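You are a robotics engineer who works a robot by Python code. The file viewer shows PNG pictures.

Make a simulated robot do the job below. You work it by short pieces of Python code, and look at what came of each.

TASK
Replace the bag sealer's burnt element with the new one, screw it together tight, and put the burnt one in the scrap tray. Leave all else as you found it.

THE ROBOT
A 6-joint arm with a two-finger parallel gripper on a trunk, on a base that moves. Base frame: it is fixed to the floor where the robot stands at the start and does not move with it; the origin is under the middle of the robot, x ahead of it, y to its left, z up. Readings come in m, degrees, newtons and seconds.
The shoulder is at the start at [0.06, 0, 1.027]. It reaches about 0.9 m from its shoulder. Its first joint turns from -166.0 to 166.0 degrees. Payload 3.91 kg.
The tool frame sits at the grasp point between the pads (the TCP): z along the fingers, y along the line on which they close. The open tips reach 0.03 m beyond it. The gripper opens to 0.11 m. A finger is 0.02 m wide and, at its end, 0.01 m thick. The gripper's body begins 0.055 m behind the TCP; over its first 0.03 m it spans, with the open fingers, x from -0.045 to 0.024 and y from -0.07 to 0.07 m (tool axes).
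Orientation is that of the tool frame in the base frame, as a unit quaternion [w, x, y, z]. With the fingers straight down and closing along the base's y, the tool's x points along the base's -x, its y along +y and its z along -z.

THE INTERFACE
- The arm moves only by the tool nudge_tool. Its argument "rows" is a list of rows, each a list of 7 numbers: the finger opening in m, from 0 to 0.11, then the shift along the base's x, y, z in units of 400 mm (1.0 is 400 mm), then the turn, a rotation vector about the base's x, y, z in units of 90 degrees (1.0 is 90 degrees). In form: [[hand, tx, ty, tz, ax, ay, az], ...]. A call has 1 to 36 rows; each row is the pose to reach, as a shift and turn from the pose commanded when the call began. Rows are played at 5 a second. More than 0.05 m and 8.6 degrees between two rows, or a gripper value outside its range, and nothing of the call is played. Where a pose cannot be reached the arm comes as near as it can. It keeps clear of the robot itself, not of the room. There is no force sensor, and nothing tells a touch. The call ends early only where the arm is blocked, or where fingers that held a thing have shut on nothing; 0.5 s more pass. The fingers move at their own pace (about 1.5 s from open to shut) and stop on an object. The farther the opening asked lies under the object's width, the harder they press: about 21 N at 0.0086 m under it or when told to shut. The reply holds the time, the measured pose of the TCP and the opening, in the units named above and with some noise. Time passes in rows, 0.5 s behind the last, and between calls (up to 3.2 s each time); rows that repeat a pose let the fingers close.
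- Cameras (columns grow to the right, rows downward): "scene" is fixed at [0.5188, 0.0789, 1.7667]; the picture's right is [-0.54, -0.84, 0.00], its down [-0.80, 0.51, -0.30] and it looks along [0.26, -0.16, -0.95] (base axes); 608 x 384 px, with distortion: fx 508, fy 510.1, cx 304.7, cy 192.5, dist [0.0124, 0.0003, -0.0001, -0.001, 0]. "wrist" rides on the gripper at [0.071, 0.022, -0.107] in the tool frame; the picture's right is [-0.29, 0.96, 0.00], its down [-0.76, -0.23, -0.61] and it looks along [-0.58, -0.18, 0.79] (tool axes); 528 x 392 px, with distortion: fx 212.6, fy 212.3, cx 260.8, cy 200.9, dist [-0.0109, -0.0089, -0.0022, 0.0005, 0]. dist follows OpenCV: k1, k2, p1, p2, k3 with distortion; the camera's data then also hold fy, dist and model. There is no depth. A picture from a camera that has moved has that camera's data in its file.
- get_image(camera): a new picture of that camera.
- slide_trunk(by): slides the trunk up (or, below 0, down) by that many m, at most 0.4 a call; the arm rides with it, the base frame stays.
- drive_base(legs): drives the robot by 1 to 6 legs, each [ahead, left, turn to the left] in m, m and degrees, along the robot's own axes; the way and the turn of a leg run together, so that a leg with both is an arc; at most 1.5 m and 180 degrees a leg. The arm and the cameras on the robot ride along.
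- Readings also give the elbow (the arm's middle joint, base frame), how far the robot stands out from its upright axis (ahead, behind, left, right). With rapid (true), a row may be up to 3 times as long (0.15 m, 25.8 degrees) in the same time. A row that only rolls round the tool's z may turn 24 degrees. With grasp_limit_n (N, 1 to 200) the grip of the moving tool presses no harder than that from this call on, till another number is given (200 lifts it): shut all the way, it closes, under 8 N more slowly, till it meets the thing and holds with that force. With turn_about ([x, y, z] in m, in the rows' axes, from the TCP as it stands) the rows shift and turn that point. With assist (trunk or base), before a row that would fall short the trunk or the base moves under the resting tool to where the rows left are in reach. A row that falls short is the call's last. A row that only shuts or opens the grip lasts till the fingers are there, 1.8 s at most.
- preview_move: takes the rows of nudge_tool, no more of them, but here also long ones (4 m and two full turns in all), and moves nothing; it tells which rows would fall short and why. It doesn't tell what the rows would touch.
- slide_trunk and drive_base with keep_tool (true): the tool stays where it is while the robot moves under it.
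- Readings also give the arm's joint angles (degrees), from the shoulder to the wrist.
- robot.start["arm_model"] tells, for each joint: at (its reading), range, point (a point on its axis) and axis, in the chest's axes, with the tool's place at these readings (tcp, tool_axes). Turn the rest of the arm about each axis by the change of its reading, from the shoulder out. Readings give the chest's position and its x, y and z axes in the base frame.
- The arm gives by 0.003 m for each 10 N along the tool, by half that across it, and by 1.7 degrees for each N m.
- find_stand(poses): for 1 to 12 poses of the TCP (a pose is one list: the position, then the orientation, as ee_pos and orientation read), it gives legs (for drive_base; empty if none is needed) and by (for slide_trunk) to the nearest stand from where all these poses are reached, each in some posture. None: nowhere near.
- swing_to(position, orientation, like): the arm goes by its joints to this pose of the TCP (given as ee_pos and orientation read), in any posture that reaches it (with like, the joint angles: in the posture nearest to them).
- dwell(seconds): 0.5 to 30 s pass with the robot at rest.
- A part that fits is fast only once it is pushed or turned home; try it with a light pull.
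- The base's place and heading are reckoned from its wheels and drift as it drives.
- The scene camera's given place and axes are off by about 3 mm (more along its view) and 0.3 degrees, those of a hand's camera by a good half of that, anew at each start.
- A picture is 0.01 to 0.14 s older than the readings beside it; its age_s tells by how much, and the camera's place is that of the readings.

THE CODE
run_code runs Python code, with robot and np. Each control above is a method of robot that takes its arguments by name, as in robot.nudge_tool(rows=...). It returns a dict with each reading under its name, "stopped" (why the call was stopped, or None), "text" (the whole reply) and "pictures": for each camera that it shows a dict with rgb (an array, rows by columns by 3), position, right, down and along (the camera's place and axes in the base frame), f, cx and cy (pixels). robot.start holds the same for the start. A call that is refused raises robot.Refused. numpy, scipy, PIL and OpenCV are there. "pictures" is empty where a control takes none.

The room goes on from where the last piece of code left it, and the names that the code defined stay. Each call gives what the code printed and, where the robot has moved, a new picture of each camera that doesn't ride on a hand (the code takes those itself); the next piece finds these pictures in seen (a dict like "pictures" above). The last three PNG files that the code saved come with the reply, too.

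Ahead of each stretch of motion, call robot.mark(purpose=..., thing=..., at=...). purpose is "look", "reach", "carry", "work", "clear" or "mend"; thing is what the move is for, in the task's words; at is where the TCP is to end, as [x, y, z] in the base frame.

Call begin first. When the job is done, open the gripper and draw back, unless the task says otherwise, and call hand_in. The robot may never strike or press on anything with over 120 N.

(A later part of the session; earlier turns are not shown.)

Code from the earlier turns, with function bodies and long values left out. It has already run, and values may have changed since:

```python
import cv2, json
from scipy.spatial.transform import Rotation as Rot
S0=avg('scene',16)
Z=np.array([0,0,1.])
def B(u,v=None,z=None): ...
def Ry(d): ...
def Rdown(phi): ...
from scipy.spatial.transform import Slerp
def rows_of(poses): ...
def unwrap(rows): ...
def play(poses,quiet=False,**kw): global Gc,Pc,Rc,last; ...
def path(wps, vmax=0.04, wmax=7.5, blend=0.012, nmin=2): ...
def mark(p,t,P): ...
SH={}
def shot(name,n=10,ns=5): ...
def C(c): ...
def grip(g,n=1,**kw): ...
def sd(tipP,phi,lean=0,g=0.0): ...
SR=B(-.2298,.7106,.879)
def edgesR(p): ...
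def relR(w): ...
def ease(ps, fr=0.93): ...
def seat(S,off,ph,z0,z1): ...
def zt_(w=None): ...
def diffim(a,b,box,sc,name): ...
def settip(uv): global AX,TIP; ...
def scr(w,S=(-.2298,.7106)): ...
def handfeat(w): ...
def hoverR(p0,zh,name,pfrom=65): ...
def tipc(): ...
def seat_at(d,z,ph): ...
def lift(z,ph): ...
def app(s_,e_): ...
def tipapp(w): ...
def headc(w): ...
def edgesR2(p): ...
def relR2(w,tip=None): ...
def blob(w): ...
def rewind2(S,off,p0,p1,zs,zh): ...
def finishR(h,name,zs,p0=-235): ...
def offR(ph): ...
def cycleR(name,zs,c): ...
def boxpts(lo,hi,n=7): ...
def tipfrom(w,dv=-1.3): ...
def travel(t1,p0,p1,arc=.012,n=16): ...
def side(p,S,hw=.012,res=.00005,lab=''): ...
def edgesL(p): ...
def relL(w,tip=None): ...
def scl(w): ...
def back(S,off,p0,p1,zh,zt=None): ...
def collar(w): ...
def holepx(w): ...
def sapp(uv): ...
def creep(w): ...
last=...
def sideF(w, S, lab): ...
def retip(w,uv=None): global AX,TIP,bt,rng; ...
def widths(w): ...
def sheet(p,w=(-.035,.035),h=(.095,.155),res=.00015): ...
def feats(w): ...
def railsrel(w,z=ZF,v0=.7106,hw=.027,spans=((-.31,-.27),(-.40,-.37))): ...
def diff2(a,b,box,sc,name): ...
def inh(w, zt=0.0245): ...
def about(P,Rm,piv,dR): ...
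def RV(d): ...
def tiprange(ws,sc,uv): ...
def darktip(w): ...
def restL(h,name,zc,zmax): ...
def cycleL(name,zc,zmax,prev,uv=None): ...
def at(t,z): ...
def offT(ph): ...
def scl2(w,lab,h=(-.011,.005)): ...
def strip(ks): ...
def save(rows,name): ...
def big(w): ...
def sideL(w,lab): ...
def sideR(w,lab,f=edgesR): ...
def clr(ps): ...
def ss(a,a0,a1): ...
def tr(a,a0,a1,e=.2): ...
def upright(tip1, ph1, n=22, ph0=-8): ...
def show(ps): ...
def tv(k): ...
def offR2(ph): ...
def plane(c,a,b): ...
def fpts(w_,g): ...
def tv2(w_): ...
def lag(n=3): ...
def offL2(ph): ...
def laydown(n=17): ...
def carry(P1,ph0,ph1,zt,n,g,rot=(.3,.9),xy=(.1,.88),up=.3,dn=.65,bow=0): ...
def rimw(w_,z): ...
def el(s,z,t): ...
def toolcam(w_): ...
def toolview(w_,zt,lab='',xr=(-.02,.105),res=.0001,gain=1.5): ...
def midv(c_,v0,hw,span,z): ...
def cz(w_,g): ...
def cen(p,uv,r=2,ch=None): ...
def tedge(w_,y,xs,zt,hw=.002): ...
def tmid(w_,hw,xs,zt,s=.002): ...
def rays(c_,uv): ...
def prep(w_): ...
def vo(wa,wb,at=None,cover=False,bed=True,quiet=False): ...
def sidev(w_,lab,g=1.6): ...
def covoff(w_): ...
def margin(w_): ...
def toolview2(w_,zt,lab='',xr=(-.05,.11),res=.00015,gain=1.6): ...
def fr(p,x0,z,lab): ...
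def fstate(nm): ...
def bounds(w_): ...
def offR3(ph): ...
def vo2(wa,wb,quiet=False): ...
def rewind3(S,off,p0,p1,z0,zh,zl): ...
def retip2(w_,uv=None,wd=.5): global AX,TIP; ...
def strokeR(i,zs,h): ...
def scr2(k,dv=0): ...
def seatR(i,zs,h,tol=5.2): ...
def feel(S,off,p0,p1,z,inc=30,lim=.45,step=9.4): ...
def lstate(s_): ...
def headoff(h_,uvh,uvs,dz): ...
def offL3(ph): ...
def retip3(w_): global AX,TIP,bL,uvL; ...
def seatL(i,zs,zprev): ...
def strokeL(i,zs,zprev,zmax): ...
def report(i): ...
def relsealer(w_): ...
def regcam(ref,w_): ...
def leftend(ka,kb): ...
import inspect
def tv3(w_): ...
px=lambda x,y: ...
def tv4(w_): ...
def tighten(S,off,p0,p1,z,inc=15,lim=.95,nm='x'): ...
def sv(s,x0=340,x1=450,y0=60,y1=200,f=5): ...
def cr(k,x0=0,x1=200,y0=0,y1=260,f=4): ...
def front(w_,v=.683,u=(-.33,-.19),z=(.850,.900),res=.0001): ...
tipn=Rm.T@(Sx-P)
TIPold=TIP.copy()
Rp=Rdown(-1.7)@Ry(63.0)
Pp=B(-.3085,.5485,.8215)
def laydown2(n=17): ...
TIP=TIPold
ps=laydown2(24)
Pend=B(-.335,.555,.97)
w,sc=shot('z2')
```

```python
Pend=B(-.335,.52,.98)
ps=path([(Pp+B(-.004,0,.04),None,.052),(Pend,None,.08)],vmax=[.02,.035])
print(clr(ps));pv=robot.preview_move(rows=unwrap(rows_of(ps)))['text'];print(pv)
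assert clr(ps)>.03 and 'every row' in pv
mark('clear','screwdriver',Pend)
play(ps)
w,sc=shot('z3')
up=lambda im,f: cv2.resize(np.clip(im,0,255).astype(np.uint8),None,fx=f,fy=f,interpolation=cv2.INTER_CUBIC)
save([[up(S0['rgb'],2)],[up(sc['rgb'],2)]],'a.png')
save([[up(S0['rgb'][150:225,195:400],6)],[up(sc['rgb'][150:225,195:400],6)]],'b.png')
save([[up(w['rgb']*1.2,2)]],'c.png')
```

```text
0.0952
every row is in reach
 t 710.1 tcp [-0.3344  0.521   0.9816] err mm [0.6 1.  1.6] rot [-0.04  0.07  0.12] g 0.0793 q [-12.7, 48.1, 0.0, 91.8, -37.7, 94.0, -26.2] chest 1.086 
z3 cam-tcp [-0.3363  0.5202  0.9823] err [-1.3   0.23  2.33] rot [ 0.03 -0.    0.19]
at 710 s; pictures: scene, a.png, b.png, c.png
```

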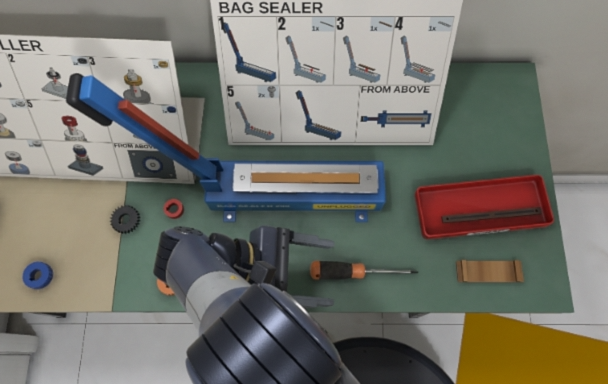

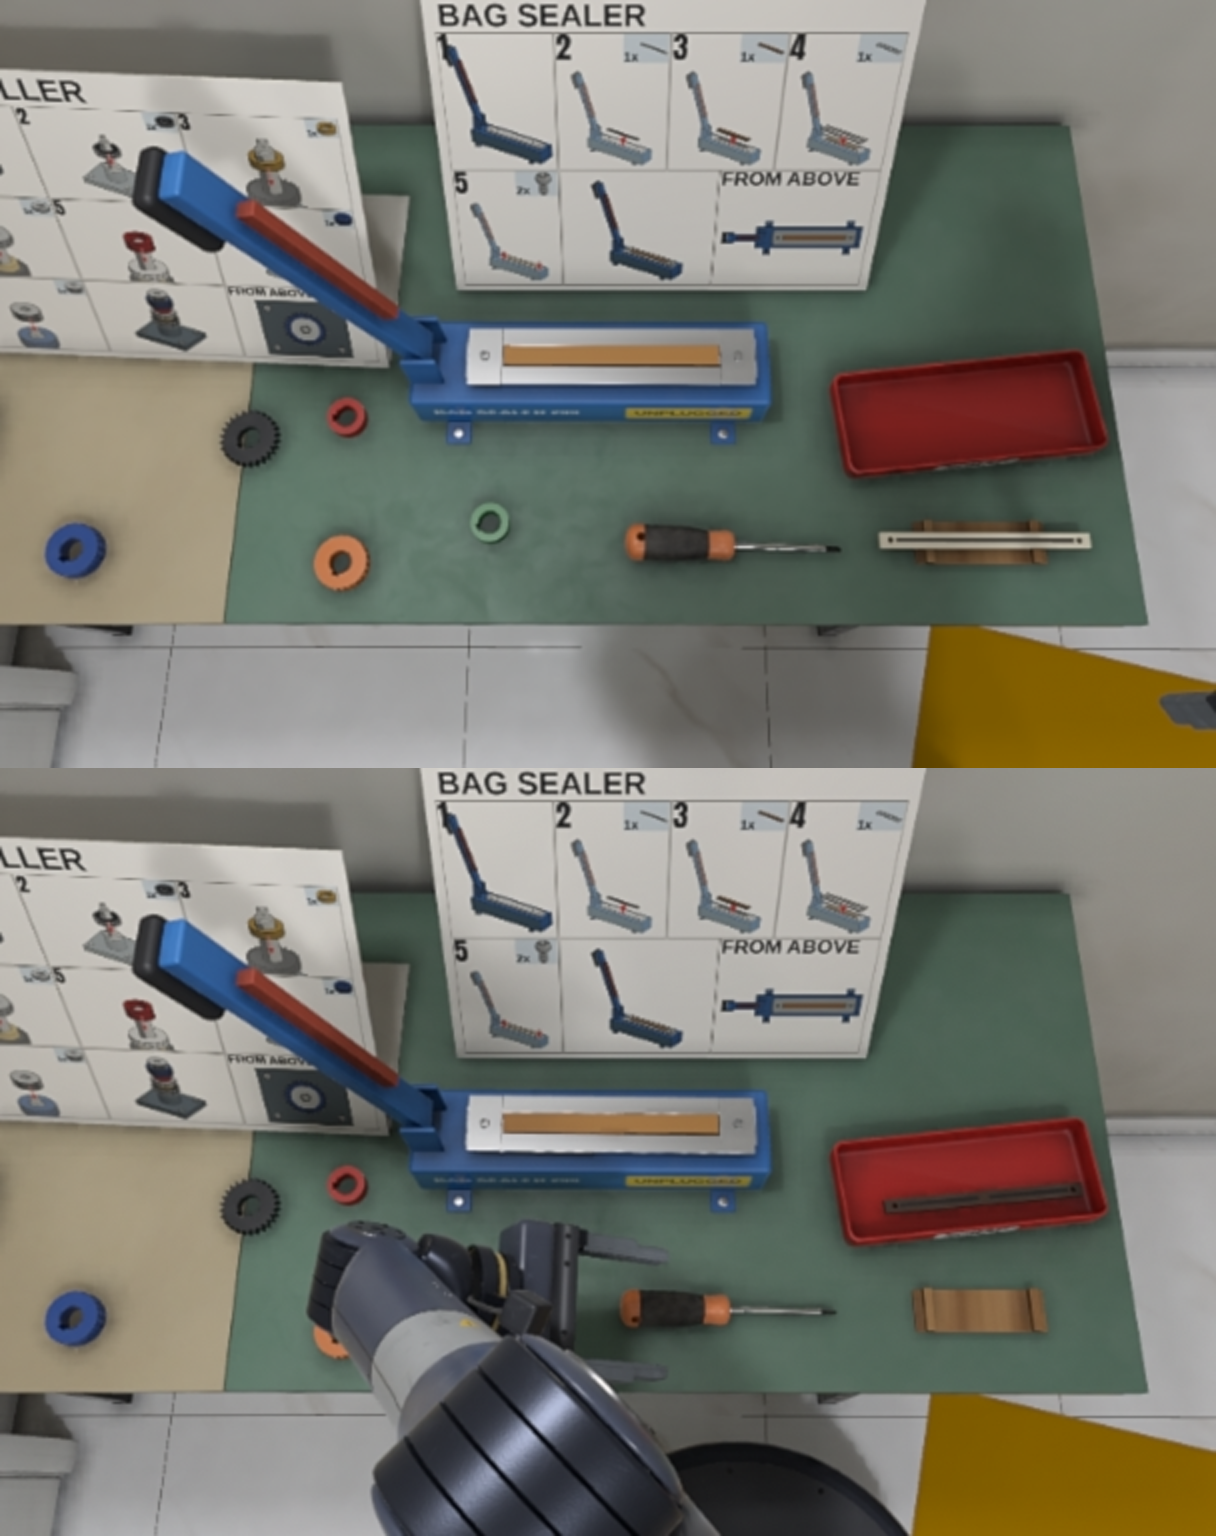

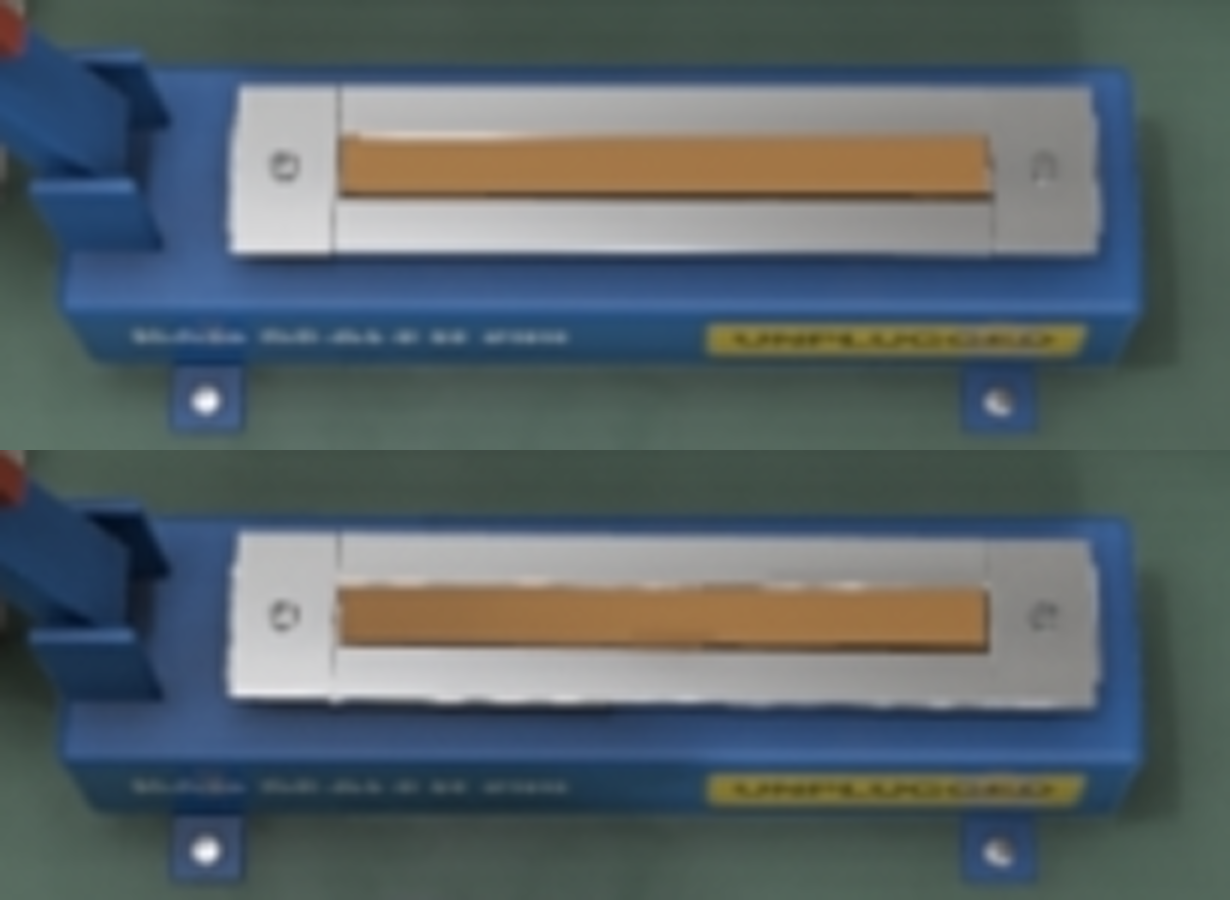

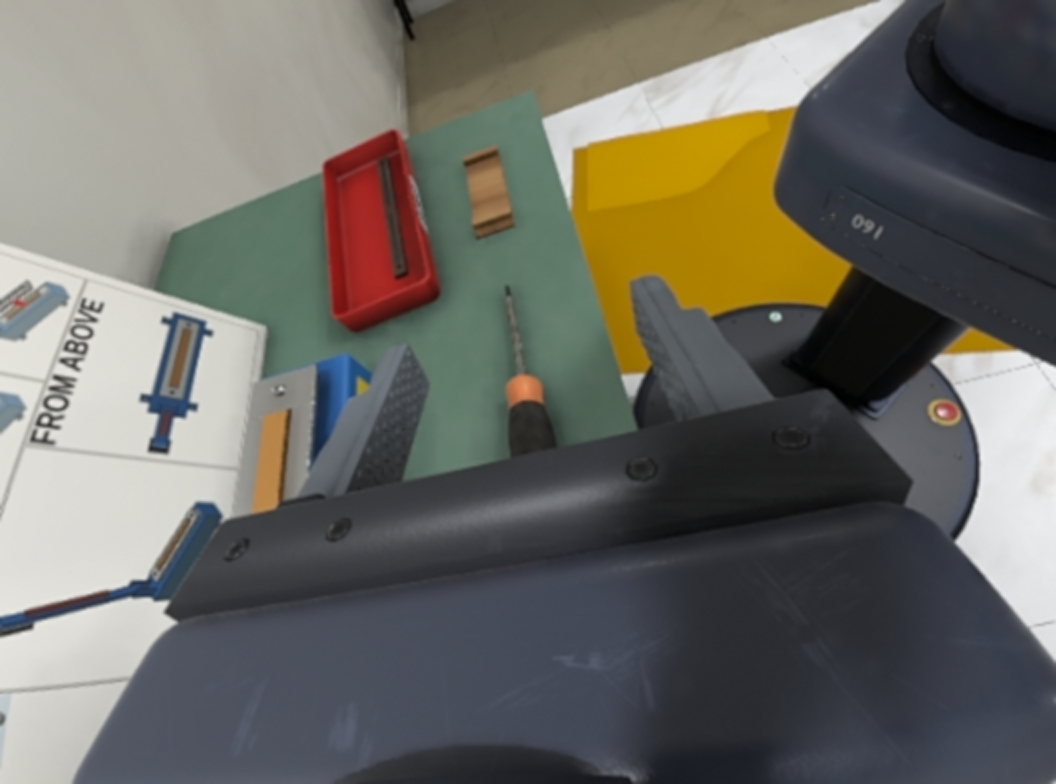

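Request:
hand_in()

```text
Handed in.
```

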